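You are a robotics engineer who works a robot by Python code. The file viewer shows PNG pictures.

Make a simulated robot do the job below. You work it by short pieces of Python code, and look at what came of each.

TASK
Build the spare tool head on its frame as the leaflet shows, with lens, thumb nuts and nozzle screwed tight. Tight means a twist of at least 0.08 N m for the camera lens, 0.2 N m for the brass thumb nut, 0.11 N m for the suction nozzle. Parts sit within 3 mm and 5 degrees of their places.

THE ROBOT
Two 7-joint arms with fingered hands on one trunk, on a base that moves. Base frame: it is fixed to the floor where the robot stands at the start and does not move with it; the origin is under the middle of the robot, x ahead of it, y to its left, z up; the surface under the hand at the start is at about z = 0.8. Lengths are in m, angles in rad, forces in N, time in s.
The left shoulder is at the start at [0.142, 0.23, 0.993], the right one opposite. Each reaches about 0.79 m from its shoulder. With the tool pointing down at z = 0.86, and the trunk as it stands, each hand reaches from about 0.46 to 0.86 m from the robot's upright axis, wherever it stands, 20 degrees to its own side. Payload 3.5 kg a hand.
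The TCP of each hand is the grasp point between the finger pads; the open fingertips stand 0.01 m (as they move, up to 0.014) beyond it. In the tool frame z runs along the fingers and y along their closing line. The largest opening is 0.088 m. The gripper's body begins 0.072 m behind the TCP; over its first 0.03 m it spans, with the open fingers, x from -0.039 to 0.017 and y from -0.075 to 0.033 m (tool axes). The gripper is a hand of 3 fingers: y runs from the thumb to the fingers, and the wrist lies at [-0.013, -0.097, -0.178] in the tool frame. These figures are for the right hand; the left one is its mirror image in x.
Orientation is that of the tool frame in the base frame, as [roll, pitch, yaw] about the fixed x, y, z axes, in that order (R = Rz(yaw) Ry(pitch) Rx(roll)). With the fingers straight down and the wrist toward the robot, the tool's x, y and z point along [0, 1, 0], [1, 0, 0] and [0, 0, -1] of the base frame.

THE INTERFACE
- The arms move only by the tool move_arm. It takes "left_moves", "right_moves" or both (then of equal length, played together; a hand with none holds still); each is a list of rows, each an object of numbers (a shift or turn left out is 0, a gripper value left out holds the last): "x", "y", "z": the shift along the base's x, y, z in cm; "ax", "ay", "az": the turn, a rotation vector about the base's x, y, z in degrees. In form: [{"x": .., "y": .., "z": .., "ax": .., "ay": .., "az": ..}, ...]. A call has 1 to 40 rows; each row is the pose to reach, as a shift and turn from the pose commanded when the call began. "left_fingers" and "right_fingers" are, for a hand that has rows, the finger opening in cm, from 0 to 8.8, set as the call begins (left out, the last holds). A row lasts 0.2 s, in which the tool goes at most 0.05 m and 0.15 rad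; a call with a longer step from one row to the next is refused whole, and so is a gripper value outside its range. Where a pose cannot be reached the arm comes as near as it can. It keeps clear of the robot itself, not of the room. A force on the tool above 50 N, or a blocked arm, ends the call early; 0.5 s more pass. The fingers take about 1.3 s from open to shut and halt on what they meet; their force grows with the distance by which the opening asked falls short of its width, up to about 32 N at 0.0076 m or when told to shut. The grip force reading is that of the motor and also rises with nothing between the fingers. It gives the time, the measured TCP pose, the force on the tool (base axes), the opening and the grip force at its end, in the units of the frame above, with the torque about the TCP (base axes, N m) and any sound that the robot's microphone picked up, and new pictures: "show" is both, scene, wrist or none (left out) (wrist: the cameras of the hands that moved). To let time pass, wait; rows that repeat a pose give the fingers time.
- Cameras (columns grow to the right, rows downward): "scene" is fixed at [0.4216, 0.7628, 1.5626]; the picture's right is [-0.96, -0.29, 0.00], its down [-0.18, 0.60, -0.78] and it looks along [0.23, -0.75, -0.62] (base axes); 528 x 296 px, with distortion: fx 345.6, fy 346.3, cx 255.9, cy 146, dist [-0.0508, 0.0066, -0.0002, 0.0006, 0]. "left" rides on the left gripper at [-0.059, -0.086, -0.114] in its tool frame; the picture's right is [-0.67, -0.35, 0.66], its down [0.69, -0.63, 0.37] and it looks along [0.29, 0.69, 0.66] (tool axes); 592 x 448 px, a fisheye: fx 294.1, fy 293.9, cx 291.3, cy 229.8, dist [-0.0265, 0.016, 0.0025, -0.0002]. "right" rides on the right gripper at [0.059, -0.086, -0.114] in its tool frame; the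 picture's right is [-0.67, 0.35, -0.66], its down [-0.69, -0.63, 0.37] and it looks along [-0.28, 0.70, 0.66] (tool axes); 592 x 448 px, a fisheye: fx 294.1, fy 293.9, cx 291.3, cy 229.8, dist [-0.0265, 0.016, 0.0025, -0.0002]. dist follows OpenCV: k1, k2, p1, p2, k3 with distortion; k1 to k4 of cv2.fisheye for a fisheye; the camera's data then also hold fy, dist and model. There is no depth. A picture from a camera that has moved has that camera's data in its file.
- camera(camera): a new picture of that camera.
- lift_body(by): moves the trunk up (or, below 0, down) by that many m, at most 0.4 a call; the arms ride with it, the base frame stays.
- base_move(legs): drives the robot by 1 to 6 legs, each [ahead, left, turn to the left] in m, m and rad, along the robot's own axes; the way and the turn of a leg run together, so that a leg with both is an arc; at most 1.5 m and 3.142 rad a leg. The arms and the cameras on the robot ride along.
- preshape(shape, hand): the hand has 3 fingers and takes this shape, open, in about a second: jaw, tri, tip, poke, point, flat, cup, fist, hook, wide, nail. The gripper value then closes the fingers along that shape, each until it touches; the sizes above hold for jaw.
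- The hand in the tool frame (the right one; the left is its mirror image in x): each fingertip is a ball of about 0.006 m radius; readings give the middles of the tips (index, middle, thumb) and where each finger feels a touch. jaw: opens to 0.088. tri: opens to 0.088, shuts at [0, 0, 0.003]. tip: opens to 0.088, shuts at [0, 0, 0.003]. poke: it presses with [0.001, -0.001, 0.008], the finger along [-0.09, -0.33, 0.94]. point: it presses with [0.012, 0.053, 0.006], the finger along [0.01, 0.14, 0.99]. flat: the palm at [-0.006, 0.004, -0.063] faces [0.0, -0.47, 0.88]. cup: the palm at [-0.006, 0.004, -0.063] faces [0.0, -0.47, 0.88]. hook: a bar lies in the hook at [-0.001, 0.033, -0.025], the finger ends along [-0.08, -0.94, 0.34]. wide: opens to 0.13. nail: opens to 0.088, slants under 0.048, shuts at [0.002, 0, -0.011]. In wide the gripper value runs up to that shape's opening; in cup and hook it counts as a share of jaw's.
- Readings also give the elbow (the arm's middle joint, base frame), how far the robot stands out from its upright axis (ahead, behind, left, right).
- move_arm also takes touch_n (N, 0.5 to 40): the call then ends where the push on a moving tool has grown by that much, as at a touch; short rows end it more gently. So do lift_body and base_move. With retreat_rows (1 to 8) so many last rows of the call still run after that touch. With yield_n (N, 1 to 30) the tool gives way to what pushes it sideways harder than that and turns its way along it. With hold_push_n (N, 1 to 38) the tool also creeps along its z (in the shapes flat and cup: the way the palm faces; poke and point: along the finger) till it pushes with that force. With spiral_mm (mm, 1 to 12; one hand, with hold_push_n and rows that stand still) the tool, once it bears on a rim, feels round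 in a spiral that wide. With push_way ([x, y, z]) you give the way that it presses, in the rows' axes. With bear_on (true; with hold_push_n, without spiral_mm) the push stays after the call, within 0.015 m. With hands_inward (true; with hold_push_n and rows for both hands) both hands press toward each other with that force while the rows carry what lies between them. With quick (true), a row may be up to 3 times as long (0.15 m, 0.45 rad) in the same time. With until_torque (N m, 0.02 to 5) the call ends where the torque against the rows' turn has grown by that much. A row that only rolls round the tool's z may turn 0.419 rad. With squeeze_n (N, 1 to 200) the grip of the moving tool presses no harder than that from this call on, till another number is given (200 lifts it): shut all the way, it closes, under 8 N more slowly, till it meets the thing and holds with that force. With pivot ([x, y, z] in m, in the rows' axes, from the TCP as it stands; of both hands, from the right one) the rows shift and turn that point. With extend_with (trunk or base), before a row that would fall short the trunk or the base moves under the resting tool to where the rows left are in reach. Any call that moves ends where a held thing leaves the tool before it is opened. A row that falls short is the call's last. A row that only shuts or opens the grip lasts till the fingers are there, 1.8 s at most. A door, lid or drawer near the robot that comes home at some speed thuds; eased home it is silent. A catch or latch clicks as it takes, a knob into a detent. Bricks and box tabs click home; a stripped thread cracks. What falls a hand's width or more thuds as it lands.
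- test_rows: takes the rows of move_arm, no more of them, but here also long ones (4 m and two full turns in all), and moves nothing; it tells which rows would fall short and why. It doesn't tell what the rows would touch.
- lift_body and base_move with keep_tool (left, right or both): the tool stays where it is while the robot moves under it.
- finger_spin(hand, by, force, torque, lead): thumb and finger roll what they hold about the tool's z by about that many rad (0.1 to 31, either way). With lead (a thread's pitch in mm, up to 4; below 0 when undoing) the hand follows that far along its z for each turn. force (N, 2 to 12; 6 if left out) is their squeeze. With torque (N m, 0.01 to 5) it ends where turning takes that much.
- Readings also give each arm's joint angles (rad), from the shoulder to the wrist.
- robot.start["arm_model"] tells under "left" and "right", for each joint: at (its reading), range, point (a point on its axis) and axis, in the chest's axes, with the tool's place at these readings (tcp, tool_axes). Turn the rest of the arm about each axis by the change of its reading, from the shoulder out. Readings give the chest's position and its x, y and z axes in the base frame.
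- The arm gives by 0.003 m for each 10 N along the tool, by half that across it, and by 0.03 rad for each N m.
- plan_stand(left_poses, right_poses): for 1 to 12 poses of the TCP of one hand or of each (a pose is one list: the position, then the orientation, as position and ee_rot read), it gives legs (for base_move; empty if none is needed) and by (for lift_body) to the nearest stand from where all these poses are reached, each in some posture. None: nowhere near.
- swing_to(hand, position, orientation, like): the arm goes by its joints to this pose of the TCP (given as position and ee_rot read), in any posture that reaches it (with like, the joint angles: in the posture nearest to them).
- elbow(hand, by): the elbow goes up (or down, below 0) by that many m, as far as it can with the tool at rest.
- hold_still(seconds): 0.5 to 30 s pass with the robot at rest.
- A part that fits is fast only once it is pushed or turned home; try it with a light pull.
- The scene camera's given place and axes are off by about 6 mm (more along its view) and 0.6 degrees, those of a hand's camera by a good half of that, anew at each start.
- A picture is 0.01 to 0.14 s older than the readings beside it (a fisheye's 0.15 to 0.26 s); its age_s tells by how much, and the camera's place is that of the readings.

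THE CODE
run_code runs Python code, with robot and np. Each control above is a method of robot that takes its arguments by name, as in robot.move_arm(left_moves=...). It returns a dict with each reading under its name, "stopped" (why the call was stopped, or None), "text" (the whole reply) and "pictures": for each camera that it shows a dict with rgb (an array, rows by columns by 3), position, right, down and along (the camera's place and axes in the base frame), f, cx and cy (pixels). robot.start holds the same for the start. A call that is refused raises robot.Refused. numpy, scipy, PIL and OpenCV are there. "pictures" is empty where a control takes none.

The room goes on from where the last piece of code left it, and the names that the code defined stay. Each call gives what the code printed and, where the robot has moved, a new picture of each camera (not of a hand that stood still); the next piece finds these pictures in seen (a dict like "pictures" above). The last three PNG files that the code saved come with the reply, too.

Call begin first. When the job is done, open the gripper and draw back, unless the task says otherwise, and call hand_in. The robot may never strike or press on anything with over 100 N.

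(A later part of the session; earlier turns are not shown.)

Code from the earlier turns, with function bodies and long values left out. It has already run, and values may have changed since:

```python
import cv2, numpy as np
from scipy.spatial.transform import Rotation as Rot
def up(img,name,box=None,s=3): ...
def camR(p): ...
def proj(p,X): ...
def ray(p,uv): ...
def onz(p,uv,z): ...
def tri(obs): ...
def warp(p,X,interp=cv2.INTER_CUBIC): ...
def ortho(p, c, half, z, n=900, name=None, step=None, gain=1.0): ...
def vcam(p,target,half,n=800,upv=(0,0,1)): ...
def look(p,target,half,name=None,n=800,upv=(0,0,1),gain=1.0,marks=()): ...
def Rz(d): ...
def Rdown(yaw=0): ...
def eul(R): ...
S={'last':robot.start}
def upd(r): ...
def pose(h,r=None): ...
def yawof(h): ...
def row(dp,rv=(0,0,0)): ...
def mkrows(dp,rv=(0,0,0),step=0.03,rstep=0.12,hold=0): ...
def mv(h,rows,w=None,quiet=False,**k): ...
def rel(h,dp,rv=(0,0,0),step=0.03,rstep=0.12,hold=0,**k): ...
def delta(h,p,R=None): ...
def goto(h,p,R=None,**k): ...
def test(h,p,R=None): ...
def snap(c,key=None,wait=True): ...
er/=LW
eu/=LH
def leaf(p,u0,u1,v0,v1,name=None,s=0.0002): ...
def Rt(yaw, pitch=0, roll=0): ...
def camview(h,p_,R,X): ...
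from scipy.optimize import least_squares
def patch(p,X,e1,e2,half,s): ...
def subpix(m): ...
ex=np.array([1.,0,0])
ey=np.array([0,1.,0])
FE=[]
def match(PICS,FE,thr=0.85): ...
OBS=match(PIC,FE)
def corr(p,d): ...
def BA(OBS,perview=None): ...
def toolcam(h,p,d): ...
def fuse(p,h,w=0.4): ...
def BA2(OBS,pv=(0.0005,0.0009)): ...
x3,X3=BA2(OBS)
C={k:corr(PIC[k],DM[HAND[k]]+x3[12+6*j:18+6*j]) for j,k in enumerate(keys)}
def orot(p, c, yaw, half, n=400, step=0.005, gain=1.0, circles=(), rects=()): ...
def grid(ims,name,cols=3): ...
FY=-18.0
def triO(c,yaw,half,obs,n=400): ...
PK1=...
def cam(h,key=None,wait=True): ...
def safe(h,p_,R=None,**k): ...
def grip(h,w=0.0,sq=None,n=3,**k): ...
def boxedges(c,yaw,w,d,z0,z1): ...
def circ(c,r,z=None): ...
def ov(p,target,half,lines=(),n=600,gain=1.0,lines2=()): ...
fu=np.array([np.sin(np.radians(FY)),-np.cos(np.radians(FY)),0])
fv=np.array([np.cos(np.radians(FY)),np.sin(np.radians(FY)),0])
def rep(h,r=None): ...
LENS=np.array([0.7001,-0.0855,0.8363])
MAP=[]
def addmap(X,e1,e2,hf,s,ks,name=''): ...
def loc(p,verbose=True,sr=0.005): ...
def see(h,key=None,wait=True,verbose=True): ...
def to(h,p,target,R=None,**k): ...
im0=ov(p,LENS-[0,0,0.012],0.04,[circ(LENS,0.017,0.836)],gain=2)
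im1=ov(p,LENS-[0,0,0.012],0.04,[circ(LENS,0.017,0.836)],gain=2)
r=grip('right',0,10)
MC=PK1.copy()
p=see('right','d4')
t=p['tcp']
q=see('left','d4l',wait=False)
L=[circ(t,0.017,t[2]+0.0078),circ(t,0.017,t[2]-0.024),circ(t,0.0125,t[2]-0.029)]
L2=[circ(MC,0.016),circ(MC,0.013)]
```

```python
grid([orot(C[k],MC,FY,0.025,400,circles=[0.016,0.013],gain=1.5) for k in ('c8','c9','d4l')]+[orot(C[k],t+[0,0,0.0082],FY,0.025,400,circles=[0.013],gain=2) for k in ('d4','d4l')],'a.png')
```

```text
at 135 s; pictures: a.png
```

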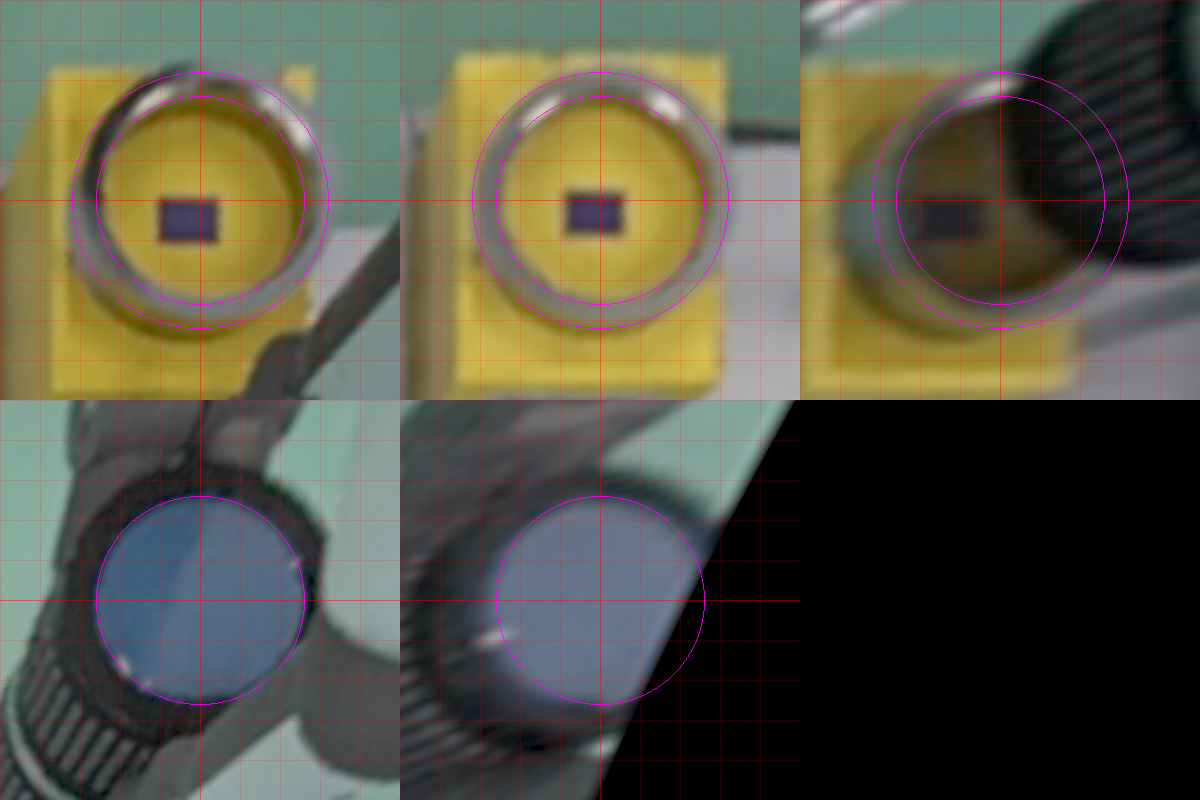

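```python
MC=PK1+0.0003*fu+0.0004*fv; MC[2]=0.878
to('right',p,[MC[0],MC[1],0.911],Rt(FY),step=0.003)
p=see('right')
d=MC-p['tcp']; d[2]=0; print(d)
r=rel('right',[0,0,-0.012],step=0.001,touch_n=3)
p=see('right','d5'); t=p['tcp']; rep('right')
q=see('left','d5l',wait=False)
L=[circ(t,0.017,t[2]+0.0078),circ(t,0.017,t[2]-0.024)]; L2=[circ(MC,0.016)]
grid([ov(x,MC+[0,0,0.012],0.04,L,lines2=L2,gain=1.8) for x in (p,q)],'a.png',2)
```

```text
R t=136.2 p=[0.6179, 0.0431, 0.911] yaw=-17.5 tilt=[-0.2, -0.4] F=[-0.3, -0.3, -1.3] M=[-0.01, -0.02, -0.01] w=0.0257 g=9.6 [[0.0056, 0.015, 0.0044], [-0.0064, 0.0151, 0.0028], [-0.0006, -0.0182, 0.0032]]
loc n=19 rms=0.09 shift=[ 0.3 -0.4 -0.2] sd=0.34 tcp=[0.6184 0.0429 0.9113]
[-0.00023808 -0.00026092  0.        ]
R t=138.3 p=[0.6171, 0.0421, 0.9089] yaw=-17.5 tilt=[-0.2, -0.4] F=[0.8, 0.6, 1.2] M=[0.01, -0.01, -0.02] w=0.0259 g=10.1 [[0.0063, 0.0145, 0.0037], [-0.0056, 0.0144, 0.0025], [0.0007, -0.0183, 0.0024]] stopped in row 5 (right hand): TOUCH
loc n=19 rms=0.19 shift=[ 0.4 -0.3 -0. ] sd=0.32 tcp=[0.618  0.042  0.9086]
R t=138.8 p=[0.6171, 0.0421, 0.9089] yaw=-17.5 tilt=[-0.2, -0.4] F=[0.77, 0.88, 0.7] M=[0.02, 0.0, 0.01] w=0.0259 g=10.2 [[0.0058, 0.0151, 0.0043], [-0.0052, 0.0147, 0.0028], [-0.0003, -0.0176, 0.0027]]
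loc n=24 rms=0.09 shift=[ 0.2 -0.2 -0.1] sd=0.20 tcp=[0.7001 0.2508 0.9204]
at 139 s; pictures: scene, right, a.png
```

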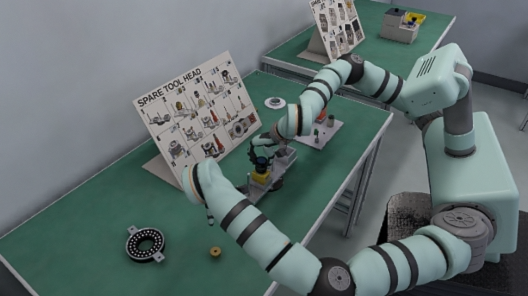

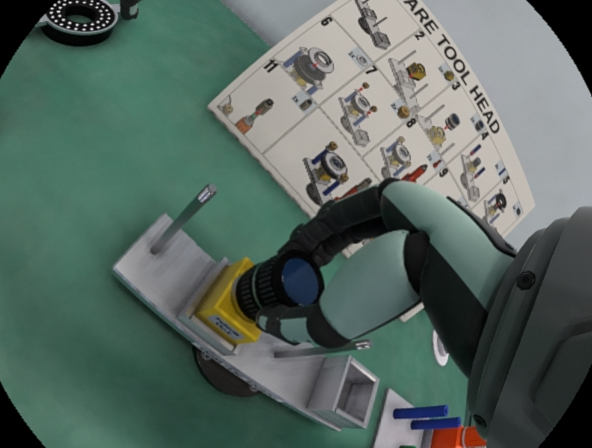

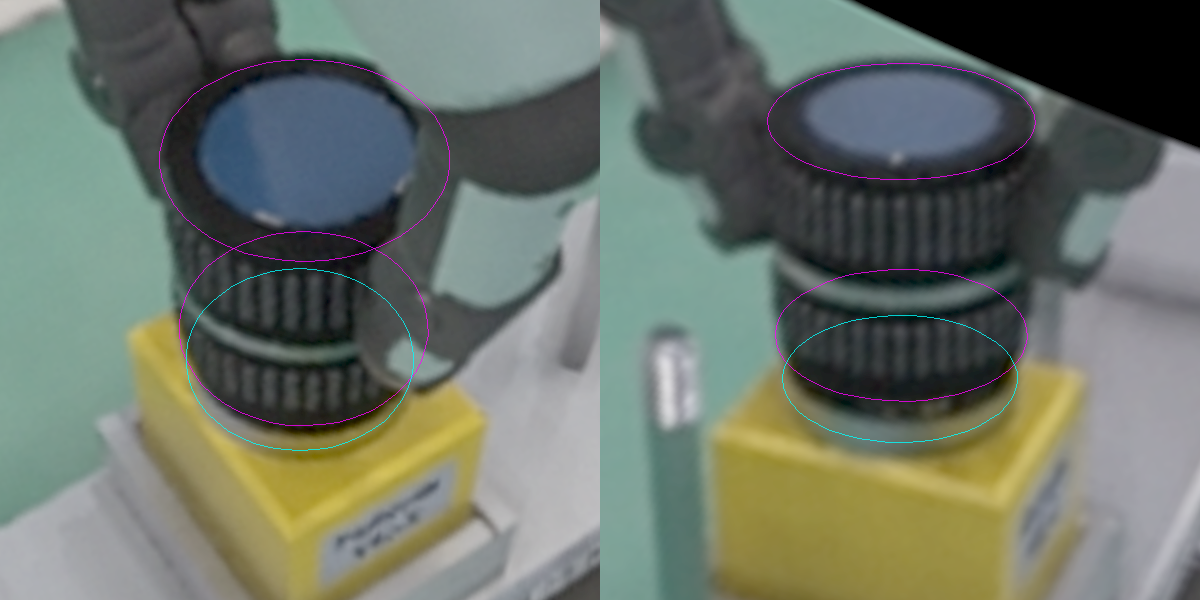

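```python
r=rel('right',[0,0,0],[0,0,np.radians(30)],rstep=0.08,hold_push_n=3)
p=see('right'); 
r=rel('right',[0,0,0],[0,0,np.radians(-90)],rstep=0.08,hold_push_n=3,until_torque=0.1)
print(r['text'])
p=see('right','d6'); t=p['tcp']
q=see('left','d6l',wait=False)
L=[circ(t,0.017,t[2]+0.0078),circ(t,0.017,t[2]-0.024)]; L2=[circ(MC,0.016)]
grid([ov(x,MC+[0,0,0.012],0.04,L,lines2=L2,gain=1.8) for x in (p,q)],'a.png',2)
```

```text
R t=140.7 p=[0.6185, 0.0428, 0.9078] yaw=11.9 tilt=[-0.1, -0.2] F=[-1.3, 0.7, 0.8] M=[-0.03, 0.04, -0.21] w=0.0252 g=9.5 [[0.0067, 0.0157, 0.0038], [-0.0071, 0.0133, 0.0028], [0.0025, -0.0176, 0.003]]
loc n=16 rms=0.10 shift=[ 0.2 -0.8 -0.1] sd=0.19 tcp=[0.6185 0.0416 0.9082]
R t=145.3 p=[0.6186, 0.043, 0.9073] yaw=-67.0 tilt=[-0.3, 0.1] F=[-1.3, 0.0, 0.5] M=[-0.03, 0.04, 0.0] w=0.0264 g=9.8 [[0.0059, 0.0146, 0.0029], [-0.0071, 0.0142, 0.0027], [0.0002, -0.0175, 0.0024]] right hand out of reach, approached as far as the arm can: row 18 (row 18: the arm would meet the robot's body; short by 0.0 m and 0.035 rad)
t: 145.3
left_position: [0.6996, 0.2506, 0.9213]
left_ee_rot: [3.141, -0.001, 0.696]
left_ft_force: [0.5, -1.2, 0.7]
left_moment: [-0.03, 0.01, -0.03]
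left_gripper_width: 0.0877
left_grasp_force: 0.1
left_shape: jaw
left_fingertips: [[-0.0058, 0.0491, 0.0018], [0.0093, 0.0506, 0.0036], [0.0001, -0.0494, 0.0005]]
left_joint angles: [1.744, 1.136, -0.878, 1.168, 2.232, -1.58, 0.026]
left_elbow: [0.383, 0.4161, 1.0105]
right_position: [0.6186, 0.043, 0.9073]
right_ee_rot: [3.138, 0.004, 0.401]
right_ft_force: [-1.3, 0.0, 0.5]
right_moment: [-0.03, 0.04, 0.0]
right_gripper_width: 0.0264
right_grasp_force: 9.8
right_shape: tri
right_fingertips: [[0.0079, 0.0184, 0.0031], [-0.0073, 0.0168, 0.0026], [0.0004, -0.0217, 0.0021]]
right_touch: [[0.0059, 0.0146, 0.0029], [-0.0071, 0.0142, 0.0027], [0.0002, -0.0175, 0.0024]]
right_joint angles: [2.471, 0.182, -1.899, 0.831, 2.648, -2.258, 2.955]
right_elbow: [0.3895, -0.1027, 1.1072]
right hand out of reach, approached as far as the arm can: row 18 (row 18: the arm would meet the robot's body; short by 0.0 m and 0.035 rad)
right joints allow a turn about the tool's z of: [0.0, -3.316]
trunk travel left (down, up): [-0.076, 0.378]
robot x, y, heading: [-0.0001, -0.0026, 0.0]
stands out: [0.753, 0.244, 0.486, 0.305]
chest position: [0.0864, 0.0009, 0.9801]
chest axes: [[0.9289, -0.0005, -0.3704], [0.0, 1.0, -0.0015], [0.3704, 0.0014, 0.9289]]
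loc n=11 rms=0.07 shift=[-0.4 -0.1  1.3] sd=0.33 tcp=[0.6186 0.0433 0.9081]
loc n=24 rms=0.09 shift=[ 0.5 -0.1 -0.1] sd=0.21 tcp=[0.6998 0.2507 0.9207]
at 146 s; pictures: scene, right, a.png
```

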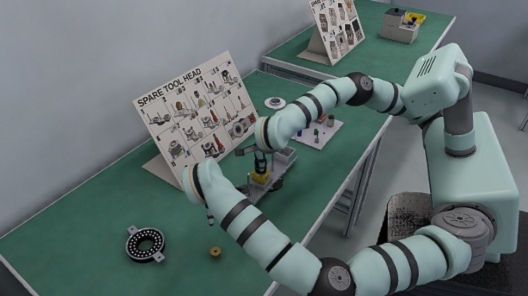

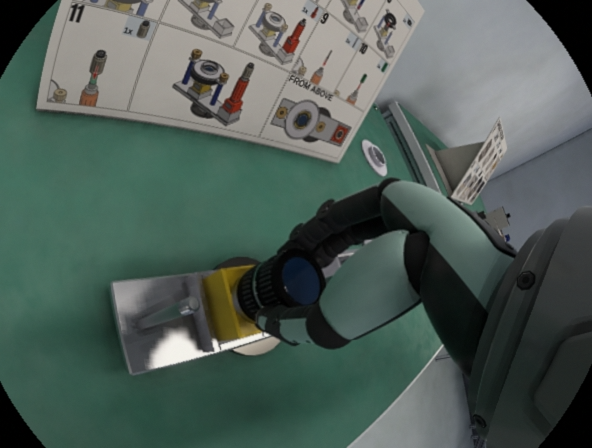

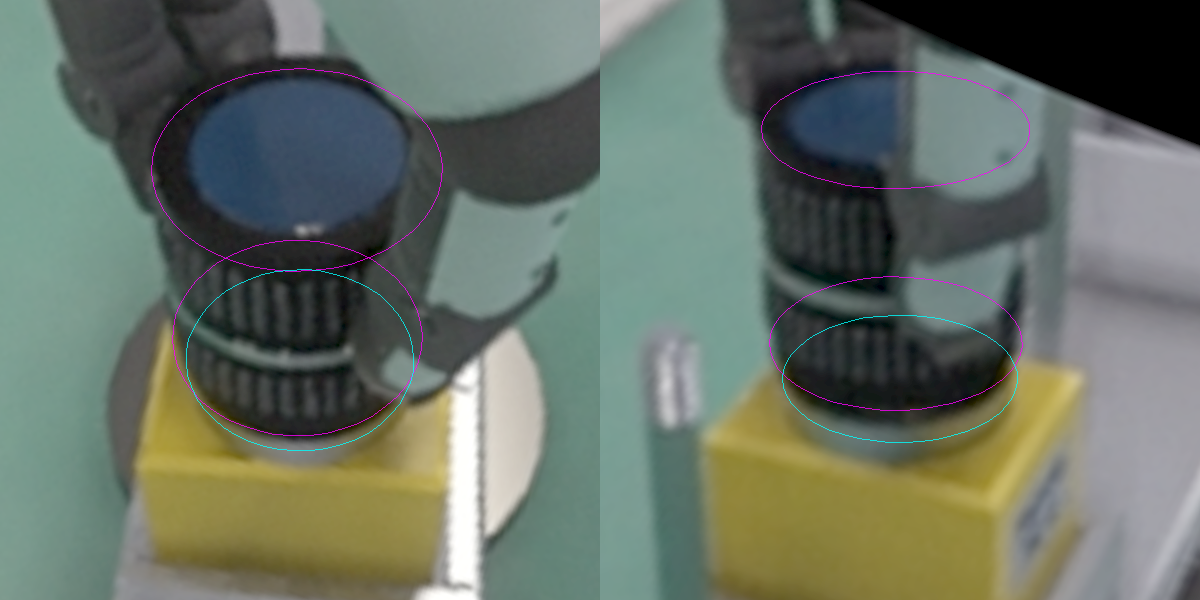

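```python
grip('right',0.05)
rel('right',[0,0,0.035],step=0.01)
goto('right',None,Rt(FY))
upd(robot.preshape(shape='tip',hand='right'))
grip('right',0.046,n=1)
p=see('right','d7'); q=see('left','d7l',wait=False)
LT=np.array([MC[0],MC[1],0.9165])
grid([orot(x,LT,FY,0.025,400,circles=[0.013],gain=2) for x in (p,q)]+[ov(q,MC+[0,0,0.012],0.04,[circ(LT,0.0165)],400,lines2=L2,gain=1.8)],'a.png')
```

```text
R t=147.9 p=[0.6177, 0.042, 0.9069] yaw=-67.0 tilt=[-0.4, 0.1] F=[-0.25, -0.12, 0.62] M=[0.03, 0.04, 0.0] w=0.0497 g=0.0 
R t=149.3 p=[0.6172, 0.0434, 0.9318] yaw=-67.0 tilt=[-0.4, 0.1] F=[0.3, -0.8, -0.5] M=[0.03, 0.02, -0.02] w=0.0497 g=0.1  right hand out of reach, approached as far as the arm can: row 4 (row 4: the arm would meet the robot's body; short by 0.009 m and 0.0 rad)
R t=151.2 p=[0.6189, 0.0423, 0.9324] yaw=-17.6 tilt=[0.3, 0.1] F=[-0.7, -0.1, -0.2] M=[-0.02, 0.01, -0.02] w=0.0497 g=0.0 
R t=153.3 p=[0.6188, 0.0426, 0.9325] yaw=-18.0 tilt=[0.3, 0.1] F=[0.35, -0.01, -0.14] M=[0.01, 0.0, -0.03] w=0.0437 g=0.1 
loc n=20 rms=0.10 shift=[-0.2 -0.1  0.2] sd=0.30 tcp=[0.6175 0.0421 0.9325]
loc n=24 rms=0.09 shift=[ 0.4 -0.7  0.1] sd=0.20 tcp=[0.7    0.2507 0.9204]
at 154 s; pictures: scene, right, a.png
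```

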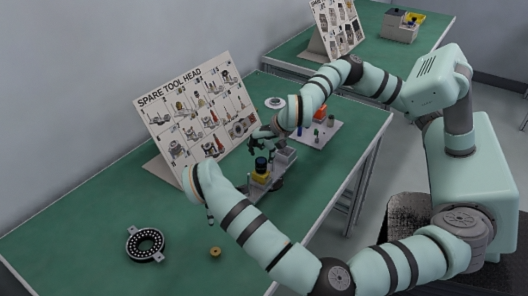

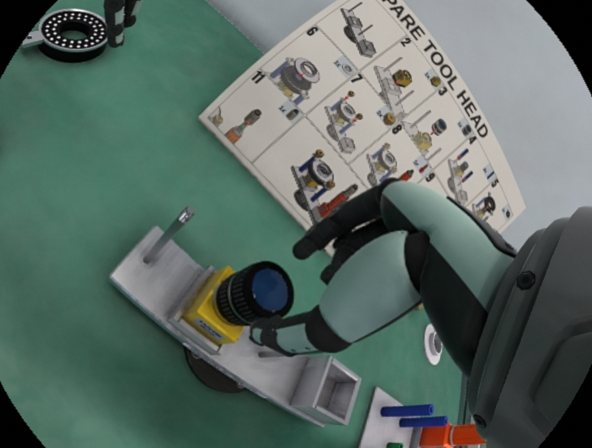

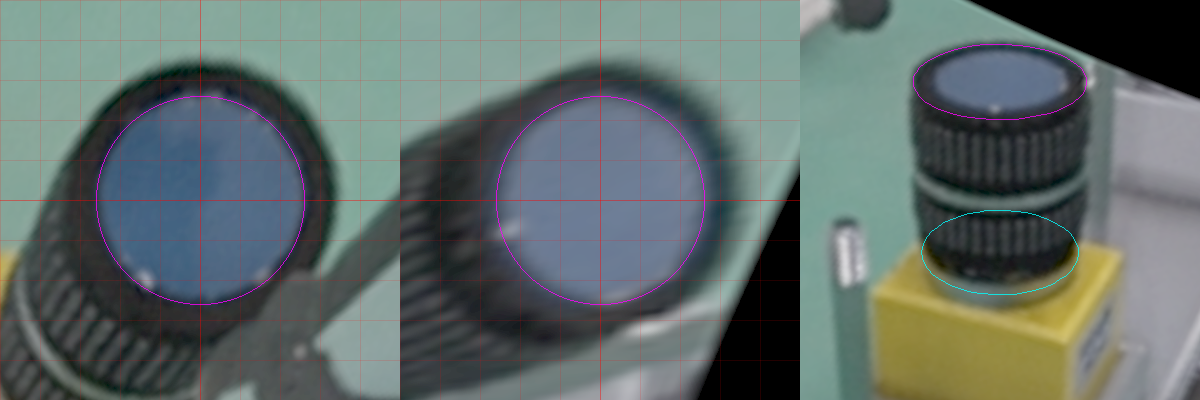

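```python
to('right',p,[MC[0],MC[1],0.9085],Rt(FY),step=0.005,touch_n=4)
p=see('right','d8')
r=upd(robot.finger_spin(hand='right',by=6.3,force=6,torque=0.11,lead=1.0)); rep('right')
print({k:v for k,v in r.items() if not k.startswith(('left','right','text','pictures','chest','trunk','stands','robot'))})
p=see('right','d9'); q=see('left','d9l',wait=False)
grid([ov(x,MC+[0,0,0.018],0.035,[circ(LT,0.0165)],600,lines2=L2,gain=1.8) for x in (p,q)],'a.png',2)
```

```text
R t=155.2 p=[0.6194, 0.0419, 0.9087] yaw=-18.0 tilt=[-0.3, -0.1] F=[-0.2, -0.1, -0.1] M=[-0.01, 0.02, 0.0] w=0.0458 g=0.1 
loc n=19 rms=0.13 shift=[-0.1  0.2  0.8] sd=0.28 tcp=[0.6191 0.0424 0.9086]
R t=180.8 p=[0.6177, 0.0425, 0.908] yaw=-18.0 tilt=[-0.2, 0.0] F=[-0.63, -0.06, 0.19] M=[0.0, 0.02, -0.01] w=0.0268 g=0.0  fingers rolled: 6.318 strokes: 11
{'stopped': None, 't': 180.8, 'fingers rolled': 6.318, 'strokes': 11}
loc n=19 rms=0.15 shift=[ 0.2 -0.5 -0.4] sd=0.33 tcp=[0.6186 0.0421 0.9076]
loc n=24 rms=0.10 shift=[ 0.4 -0.7  0. ] sd=0.20 tcp=[0.7    0.2507 0.9204]
at 181 s; pictures: scene, right, a.png
```

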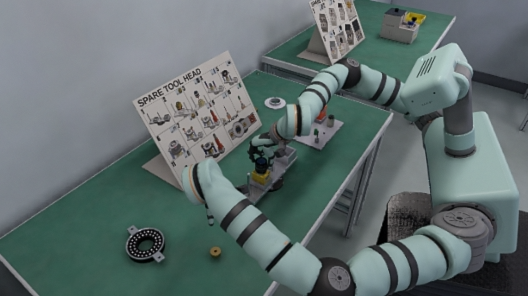

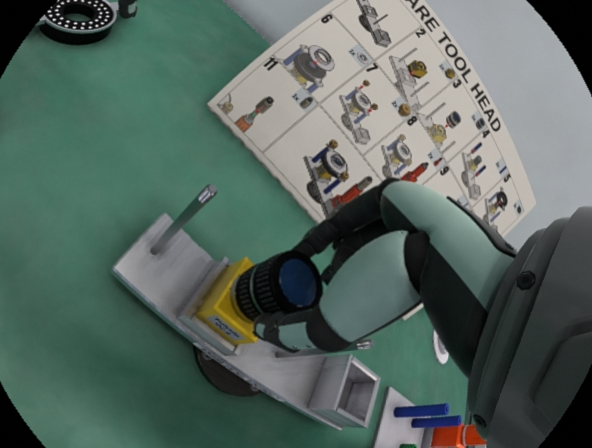

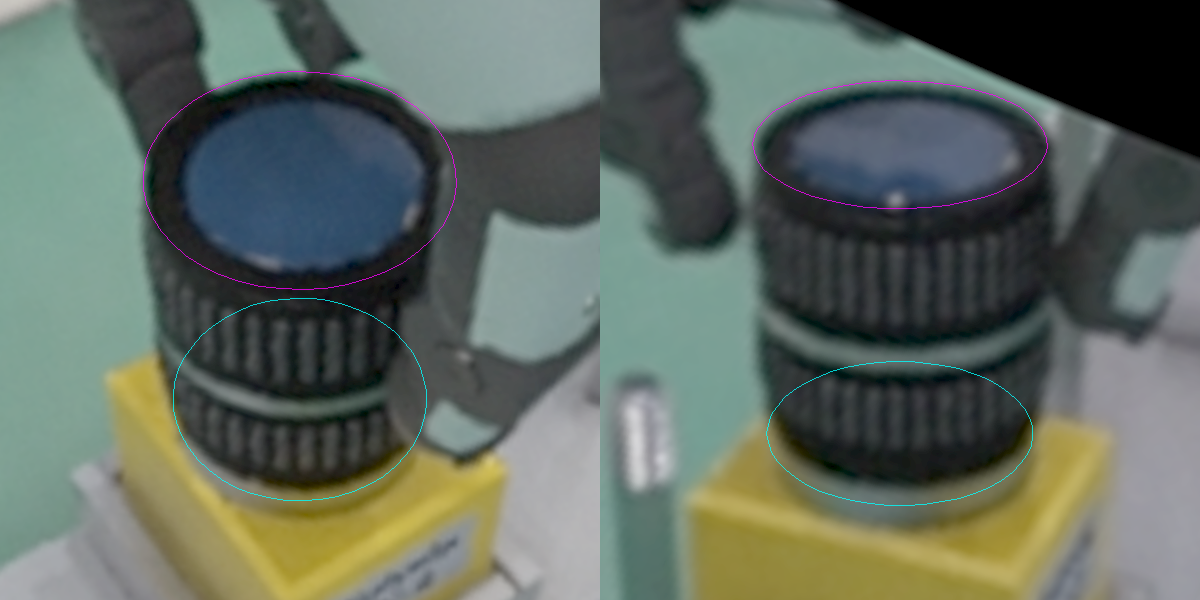

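```python
def spin(h,**k):
    r=upd(robot.finger_spin(hand=h,**k)); rep(h); return r
r=spin('right',by=14,force=6,torque=0.11,lead=1.2)
p=see('right','d10'); q=see('left','d10l',wait=False)
grid([ov(x,MC+[0,0,0.018],0.035,[circ(LT,0.0165)],600,lines2=L2,gain=1.8) for x in (p,q)],'a.png',2)
```

```text
R t=243.0 p=[0.619, 0.0427, 0.9057] yaw=68.7 tilt=[-0.3, -0.1] F=[0.52, 0.23, -0.09] M=[0.02, 0.02, 0.03] w=0.0392 g=0.1  fingers rolled: 12.095 strokes: 20 stopped: the twist at the wrist rose to the torque asked for
loc n=3 rms=0.06 shift=[ 1.4 -0.5 -0.1] sd=0.40 tcp=[0.6198 0.0419 0.9054]
loc n=24 rms=0.10 shift=[ 0.4 -0.7  0. ] sd=0.20 tcp=[0.7001 0.2506 0.9204]
at 244 s; pictures: scene, right, a.png
```

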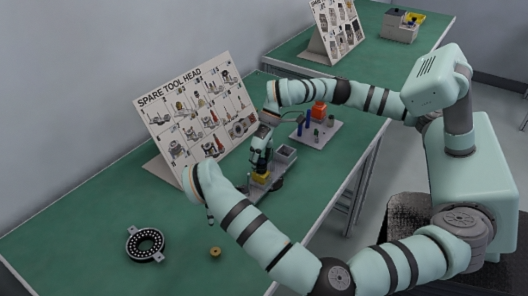

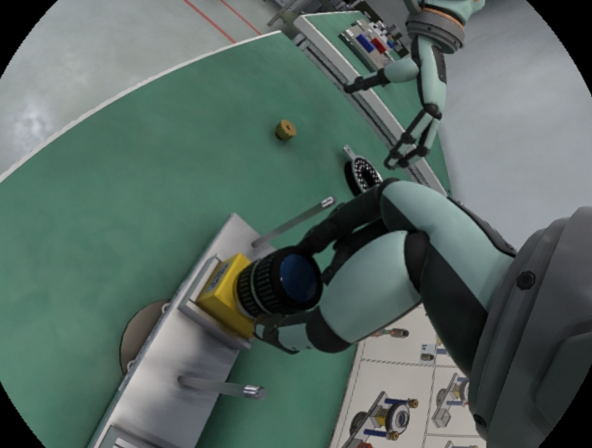

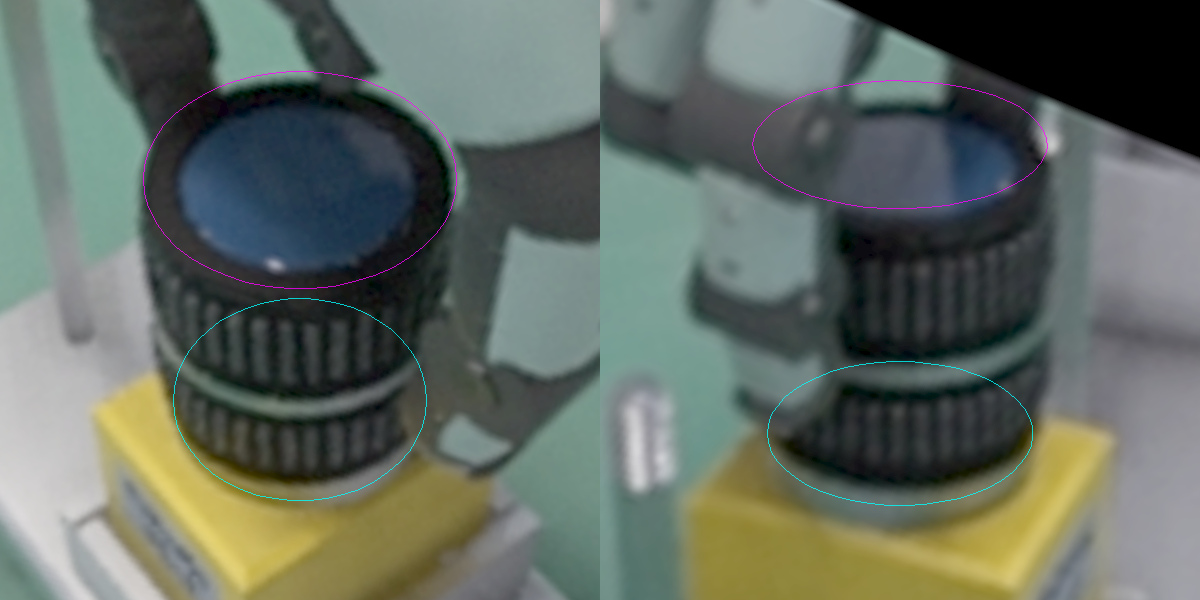

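```python
def meanFM(h,n=8):
    F=[];M=[]
    for i in range(n):
        r=upd(robot.hold_still(seconds=0.5)); F.append(r[h+'_mean force']); M.append(r[h+'_moment'])
    return np.round(np.mean(F,0),2),np.round(np.mean(M,0),3)
rel('right',[0,0,0.035],step=0.01)
goto('right',None,Rt(0))
upd(robot.preshape(shape='tri',hand='right'))
grip('right',0.05,n=1)
p=see('right','d11')
LT2=np.array([MC[0],MC[1],0.913])
im=orot(p,LT2,FY,0.025,400,circles=[0.013],gain=2)
to('right',p,[MC[0],MC[1],0.905],Rt(0),step=0.005,touch_n=4)
print(meanFM('right'))
grip('right',0,10)
print(meanFM('right'))
q0=see('left','d11l')
for i in range(8):
    rel('right',[0,0,0],[0,0,np.radians(-2.0)],quiet=True)
    F,M=meanFM('right'); print(i,round(yawof('right'),1),F,M)
    if M[2]>0.105: break
q1=see('left','d12l')
grid([im]+[ov(x,MC+[0,0,0.018],0.03,[circ(LT2,0.0165)],400,gain=1.8) for x in (q0,q1)],'a.png')
```

```text
R t=244.8 p=[0.6189, 0.0434, 0.9391] yaw=68.7 tilt=[-0.3, -0.1] F=[0.1, 0.0, -0.1] M=[0.0, 0.04, 0.03] w=0.0392 g=0.0 
R t=247.2 p=[0.6185, 0.0441, 0.9402] yaw=-0.1 tilt=[0.1, 0.1] F=[-0.7, 0.5, -0.6] M=[-0.03, -0.04, -0.01] w=0.0392 g=0.1 
R t=249.3 p=[0.6184, 0.044, 0.9401] yaw=-0.0 tilt=[0.1, 0.0] F=[-0.15, -0.21, -0.16] M=[0.0, 0.0, 0.0] w=0.0506 g=0.0 
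loc n=17 rms=0.09 shift=[ 0.6 -1.   0.4] sd=0.21 tcp=[0.6187 0.0434 0.9411]
R t=251.8 p=[0.6181, 0.0416, 0.904] yaw=-0.0 tilt=[0.0, 0.0] F=[0.2, -1.6, -0.5] M=[0.04, 0.0, 0.05] w=0.0502 g=0.0 
(array([-0.01, -0.06,  0.07]), array([ 0.001, -0.001, -0.009]))
R t=257.6 p=[0.618, 0.0415, 0.9042] yaw=-0.0 tilt=[0.1, 0.0] F=[0.16, -0.14, 0.18] M=[0.03, 0.03, 0.01] w=0.0265 g=6.9 [[0.0056, 0.0146, 0.0037], [-0.0054, 0.0134, 0.0027], [0.0002, -0.0176, 0.0016]]
(array([ 0.43, -0.17, -0.06]), array([ 0.015, -0.01 , -0.008]))
loc n=24 rms=0.09 shift=[ 0.6 -0.3 -0. ] sd=0.20 tcp=[0.7001 0.2507 0.9203]
0 -1.9 [0.58 0.43 0.03] [0.001 0.01  0.055]
1 -3.7 [ 0.   -1.3   0.09] [-0.009  0.008  0.124]
loc n=24 rms=0.10 shift=[ 0.5 -0.4  0. ] sd=0.21 tcp=[0.7    0.2506 0.9204]
at 272 s; pictures: scene, right, a.png
```

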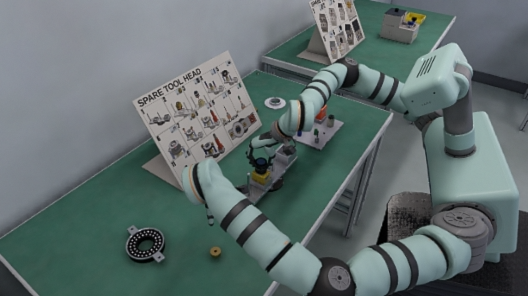

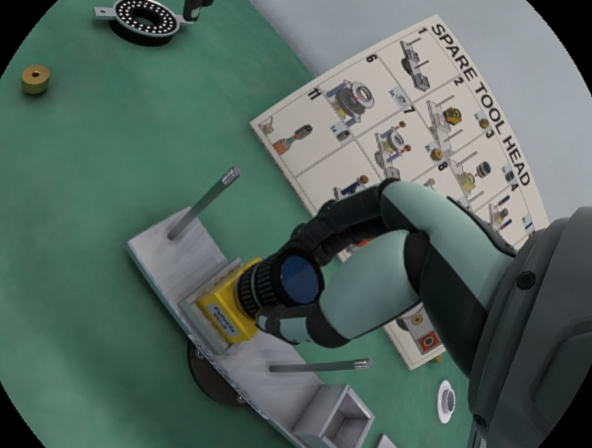

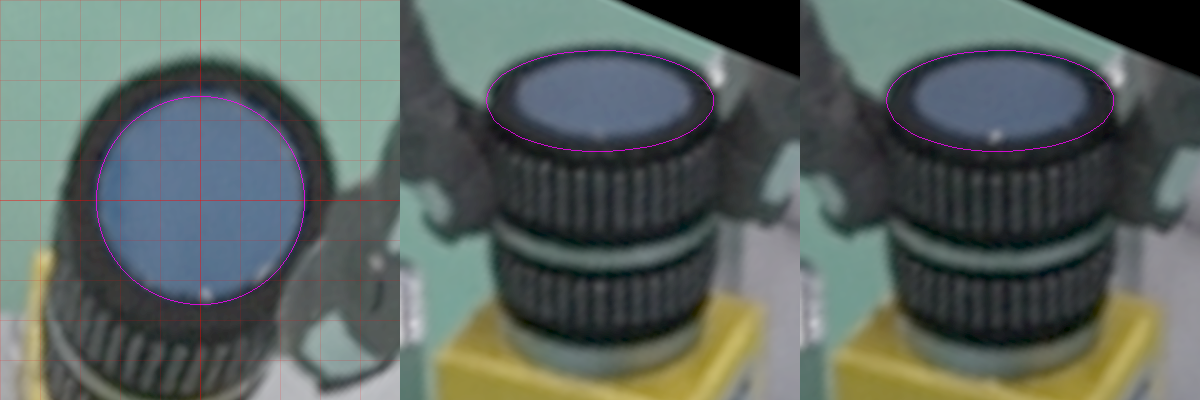

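```python
grip('right',0.05)
rel('right',[0,0,0.05],step=0.012)
p=see('right','e0')
ROD=[PK1-0.062*fu,PK1+0.062*fu]
for r_ in ROD: r_[2]=0.919
def cyl(p,c,r,z0,z1):
    d=np.array(c)-p['position']; d[2]=0; d/=np.linalg.norm(d); n=np.array([-d[1],d[0],0])
    return [np.array([[c[0],c[1],z0],[c[0],c[1],z1]])+s*r*n for s in(-1,1)]+[circ(c,r,z0),circ(c,r,z1)]
grid([ov(C[k],ROD[0]-[0,0,0.006],0.015,cyl(C[k],ROD[0],0.0025,0.831,0.919),300,gain=1.3) for k in ('c7','d11','d6','d12l')]+[ov(C[k],ROD[1]-[0,0,0.006],0.015,cyl(C[k],ROD[1],0.0025,0.831,0.919),300,gain=1.3) for k in ('d8','d11','d10','e0')],'a.png',4)
grid([ov(C[k],ROD[0]-[0,0,0.08],0.015,cyl(C[k],ROD[0],0.0025,0.831,0.919),300,gain=1.3) for k in ('c7','d11','d6','d12l')]+[ov(C[k],ROD[1]-[0,0,0.08],0.015,cyl(C[k],ROD[1],0.0025,0.831,0.919),300,gain=1.3) for k in ('d8','d11','d10','e0')],'b.png',4)
```

```text
R t=274.1 p=[0.618, 0.0426, 0.9051] yaw=-4.1 tilt=[-0.1, 0.1] F=[-0.02, -0.2, -0.19] M=[0.0, -0.02, 0.01] w=0.0505 g=0.0 
R t=275.5 p=[0.6191, 0.0439, 0.9557] yaw=-4.1 tilt=[-0.1, 0.1] F=[-0.1, 0.3, -0.4] M=[0.01, -0.01, 0.0] w=0.0505 g=0.1 
loc n=16 rms=0.09 shift=[ 1.2 -0.6 -0.8] sd=0.22 tcp=[0.6195 0.0434 0.9542]
at 276 s; pictures: scene, right, a.png, b.png
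```

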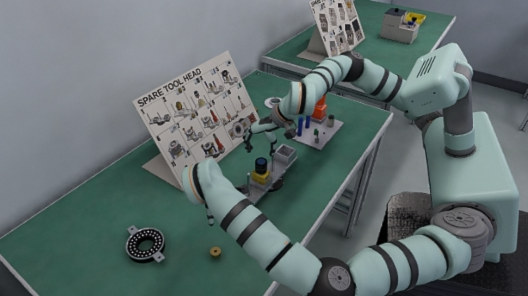

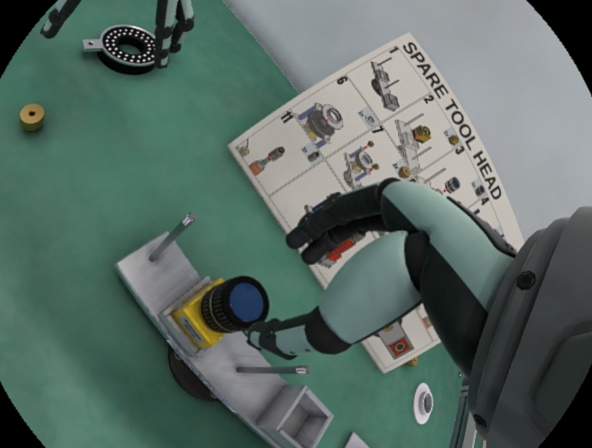

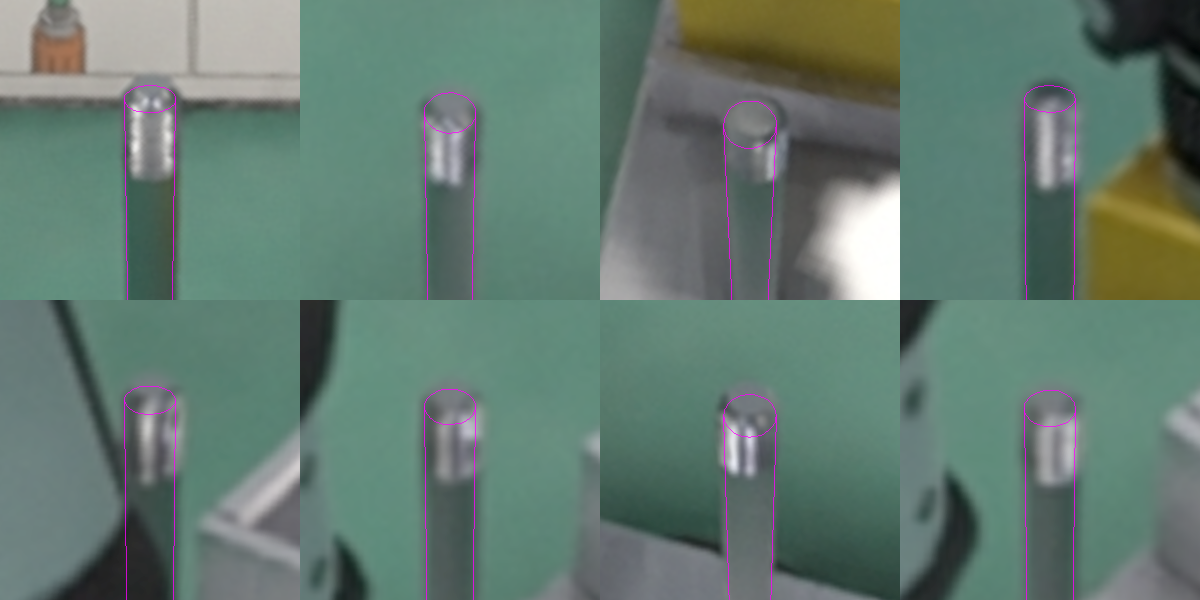

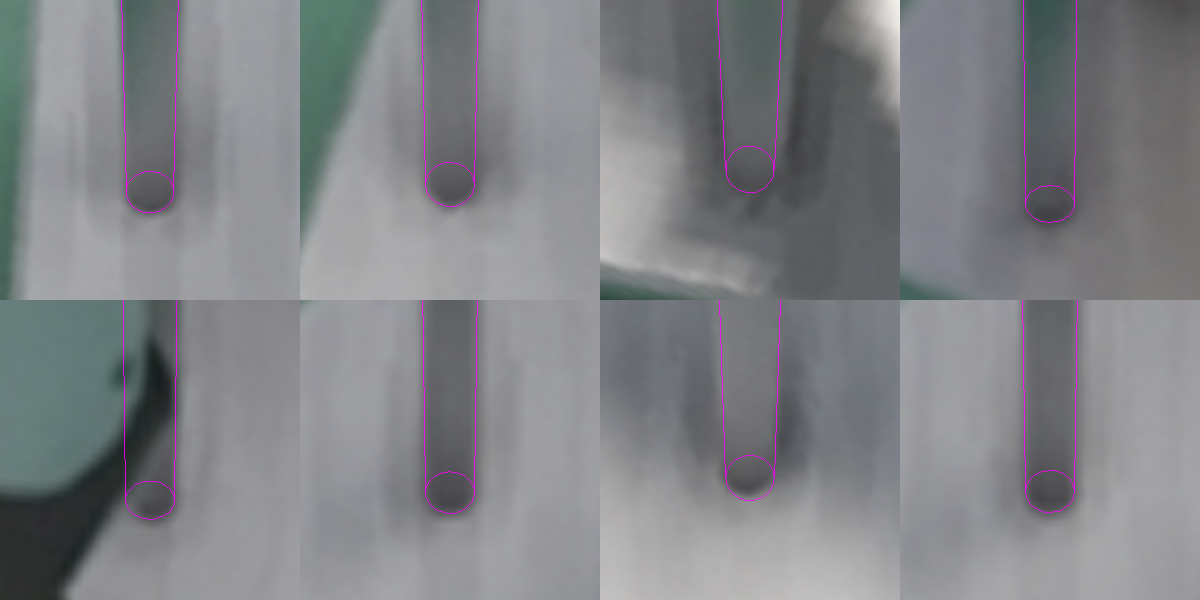

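```python
SP=[X3[32].copy(),X3[33].copy()]
safe('right',[0.60,0.02,1.0],Rt(FY),w=0.034)
safe('right',[SP[0][0],SP[0][1],1.0],Rt(FY))
p=see('right','e1')
to('right',p,[SP[0][0],SP[0][1],0.915],Rt(FY),step=0.02)
p=see('right','e2')
grid([ov(C[k],SP[0]-[0,0,0.035],0.05,cyl(C[k],SP[0],0.007,0.806,0.882),400,gain=1.3) for k in ('e2','r2','r3')]+[orot(C[k],SP[0],FY,0.012,400,circles=[0.003,0.007]) for k in ('e2','e1','r0')],'a.png')
```

```text
R t=277.2 p=[0.5991, 0.0193, 1.0002] yaw=-18.1 tilt=[0.1, -0.4] F=[0.4, 0.1, -0.3] M=[0.0, 0.0, -0.03] w=0.0331 g=0.1 
R t=279.7 p=[0.5587, -0.2556, 0.9965] yaw=-18.0 tilt=[0.2, -0.1] F=[0.3, 0.8, 0.1] M=[0.02, 0.01, 0.03] w=0.0331 g=0.0 
loc n=20 rms=0.08 shift=[0.7 0.3 0.1] sd=0.21 tcp=[ 0.5593 -0.2554  0.9972]
R t=281.5 p=[0.557, -0.2531, 0.9149] yaw=-18.0 tilt=[0.0, -0.0] F=[0.6, -0.3, -0.3] M=[-0.02, 0.01, -0.01] w=0.0331 g=0.2 
loc n=11 rms=0.05 shift=[0.2 0.5 1. ] sd=0.17 tcp=[ 0.5571 -0.2521  0.9164]
at 282 s; pictures: scene, right, a.png
```

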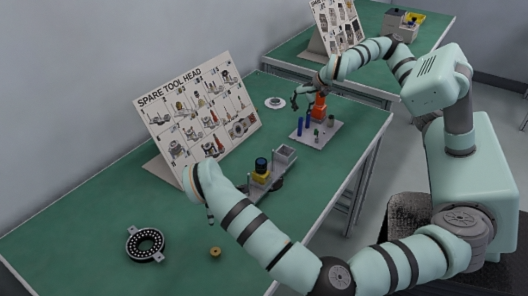

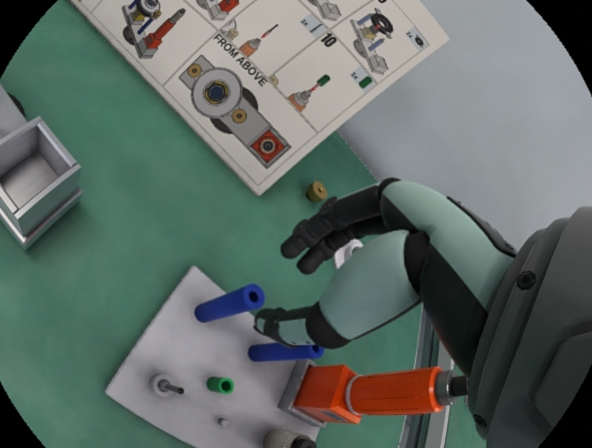

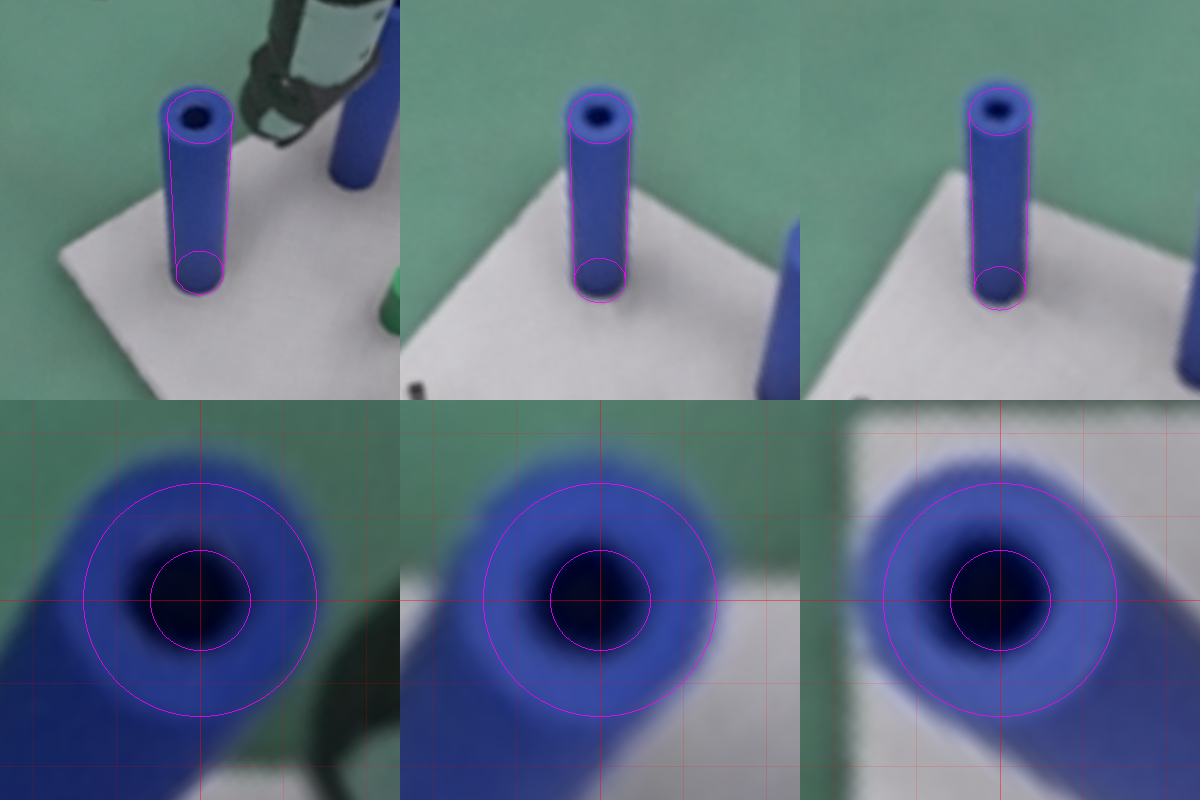

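```python
SP[0]=X3[32]-0.0005*fu+0.0005*fv
MAP[:]=[m for m in MAP if m['name']!='sp1']
to('right',p,[SP[0][0],SP[0][1],0.873],Rt(FY),step=0.005,touch_n=3)
p=see('right','e3')
to('right',p,[SP[0][0],SP[0][1],0.873],Rt(FY))
r=grip('right',0,8); print(r['right_fingertips'])
p=see('right','e4')
im0=ov(p,SP[0]-[0,0,0.035],0.05,cyl(p,SP[0],0.008,0.807,0.882),gain=1.3)
rel('right',[0,0,0.03],step=0.004)
p=see('right','e5'); t=p['tcp']
im1=ov(p,t-[0,0,0.026],0.05,cyl(p,t,0.008,t[2]-0.066,t[2]+0.009),gain=1.3)
grid([im0,im1],'a.png',2)
```

```text
R t=284.1 p=[0.5574, -0.2526, 0.8741] yaw=-18.0 tilt=[-0.2, 0.4] F=[-0.2, 0.2, -0.6] M=[-0.01, -0.01, 0.02] w=0.0331 g=0.1 
loc n=5 rms=0.07 shift=[-0.3  0.5  0.5] sd=0.21 tcp=[ 0.5569 -0.2528  0.8746]
R t=285.6 p=[0.5586, -0.252, 0.8728] yaw=-17.9 tilt=[0.0, 0.1] F=[-0.4, 0.6, -0.1] M=[0.02, -0.03, 0.02] w=0.0331 g=0.0 
R t=287.5 p=[0.5586, -0.252, 0.8726] yaw=-17.9 tilt=[0.0, 0.1] F=[-0.02, 0.01, 0.12] M=[-0.01, -0.02, 0.03] w=0.0055 g=6.0 [[0.0058, 0.0035, 0.0038], [-0.0053, 0.0054, 0.0039], [-0.001, -0.0092, 0.0031]]
[[0.0078, 0.0059, 0.0036], [-0.0068, 0.0094, 0.0037], [-0.0012, -0.0126, 0.0027]]
loc n=6 rms=0.05 shift=[ 0.1 -0.2 -0.9] sd=0.17 tcp=[ 0.5582 -0.2525  0.8719]
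R t=290.0 p=[0.5591, -0.2521, 0.9011] yaw=-17.9 tilt=[0.0, 0.1] F=[0.7, -0.7, 0.2] M=[-0.03, -0.01, 0.0] w=0.0060 g=8.2 [[0.0044, 0.0044, 0.0037], [-0.0057, 0.0065, 0.0031], [-0.001, -0.0091, 0.0018]]
loc n=11 rms=0.04 shift=[-0.3 -0.4  0.1] sd=0.17 tcp=[ 0.5586 -0.2523  0.9012]
at 290 s; pictures: scene, right, a.png
```

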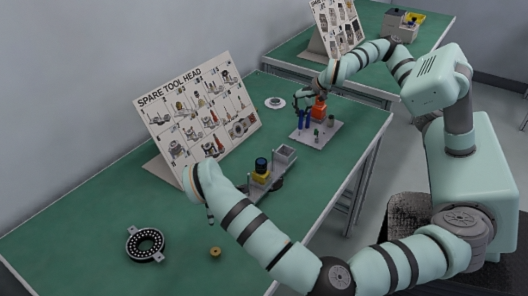

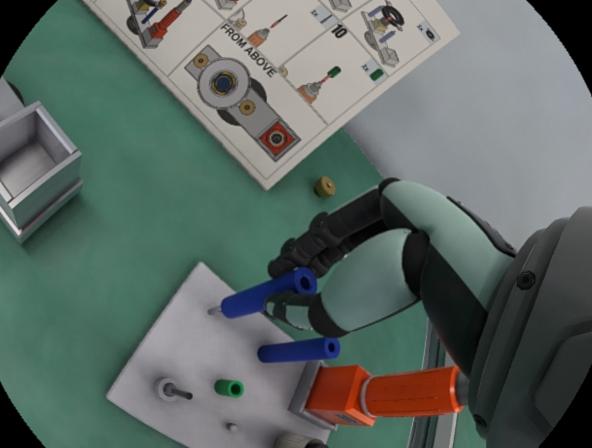

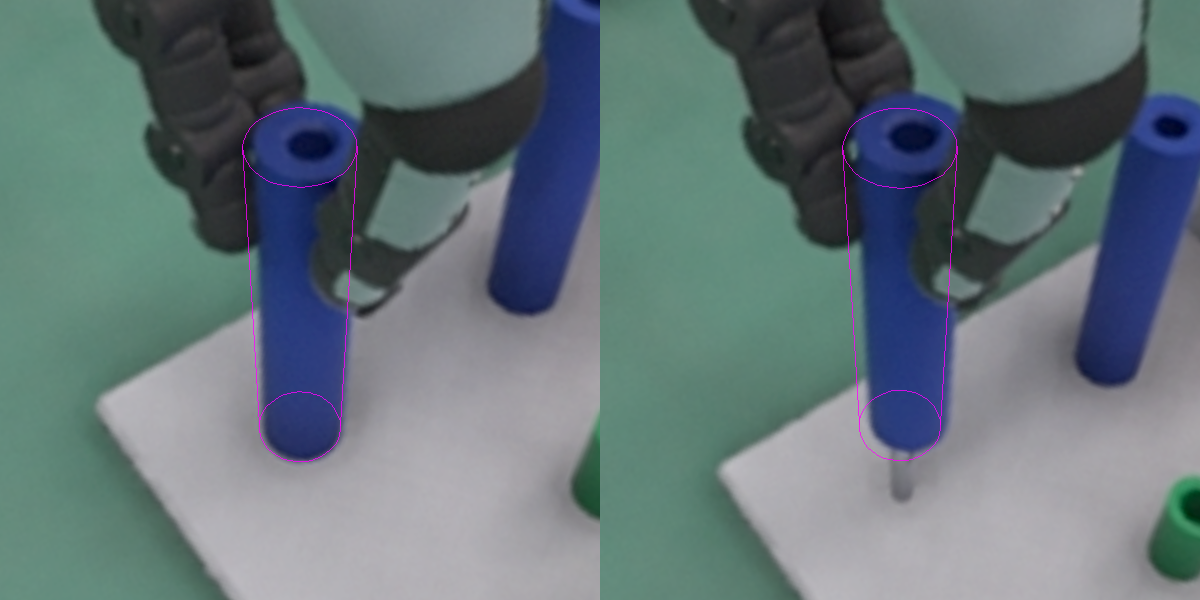

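```python
rel('right',[0,0,0.05],step=0.005)
p=see('right','e6'); t=p['tcp']
im0=ov(p,t-[0,0,0.04],0.06,cyl(p,t,0.008,t[2]-0.066,t[2]+0.009),gain=1.3)
rel('right',[0,0,0.07],step=0.02)
safe('left',[0.735,0.30,0.93],Rt(-35))
safe('right',[ROD[0][0],ROD[0][1],1.015],Rt(FY))
p=see('right','e7')
to('right',p,[ROD[0][0],ROD[0][1],0.997],Rt(FY),step=0.006)
p=see('right','e8'); t=p['tcp']; q=see('left','e8l',wait=False)
grid([ov(x,t-[0,0,0.04],0.06,cyl(x,t,0.008,t[2]-0.066,t[2]+0.009),gain=1.3,lines2=cyl(x,ROD[0],0.0025,0.831,0.9195)) for x in (p,q)],'a.png',2)
grid([im0],'b.png',1)
```

```text
R t=293.0 p=[0.5581, -0.2518, 0.9509] yaw=-17.9 tilt=[0.0, 0.1] F=[0.5, -1.1, -0.3] M=[-0.03, 0.0, 0.01] w=0.0060 g=7.8 [[0.0048, 0.0044, 0.0043], [-0.006, 0.0057, 0.0028], [-0.0017, -0.0093, 0.0024]]
loc n=13 rms=0.07 shift=[-0.1  0.7 -0.2] sd=0.20 tcp=[ 0.5586 -0.251   0.9514]
R t=294.7 p=[0.5585, -0.2521, 1.0217] yaw=-17.9 tilt=[0.0, 0.1] F=[0.6, -0.4, -1.0] M=[0.01, 0.02, -0.01] w=0.0071 g=7.5 [[0.0051, 0.004, 0.0039], [-0.0061, 0.0063, 0.003], [-0.0009, -0.0086, 0.0023]]
L t=295.7 p=[0.7352, 0.2998, 0.9276] yaw=-35.1 tilt=[-0.3, 0.0] F=[0.8, 0.5, 0.6] M=[-0.01, 0.02, 0.0] w=0.0877 g=0.2 
R t=298.8 p=[0.6399, 0.1028, 1.014] yaw=-17.6 tilt=[-0.0, -0.1] F=[0.1, 0.1, -1.1] M=[0.02, 0.02, 0.01] w=0.0044 g=7.3 [[0.0037, 0.0034, 0.004], [-0.0057, 0.0065, 0.0031], [-0.0017, -0.0104, 0.0023]]
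loc n=14 rms=0.08 shift=[ 0.9 -0.8 -0.1] sd=0.30 tcp=[0.6395 0.1034 1.0132]
R t=300.3 p=[0.6352, 0.1021, 0.998] yaw=-18.2 tilt=[-0.2, -0.2] F=[0.6, 0.3, -1.1] M=[0.03, 0.01, 0.01] w=0.0044 g=8.1 [[0.0036, 0.0034, 0.0043], [-0.0052, 0.0062, 0.0022], [-0.0026, -0.0088, 0.0031]]
loc n=14 rms=0.09 shift=[ 0.4 -0.1  0.3] sd=0.30 tcp=[0.6356 0.1024 0.9984]
loc n=9 rms=0.06 shift=[ 0.1 -1.5 -0.5] sd=0.32 tcp=[0.7352 0.2996 0.9271]
at 301 s; pictures: scene, right, left, a.png, b.png
```

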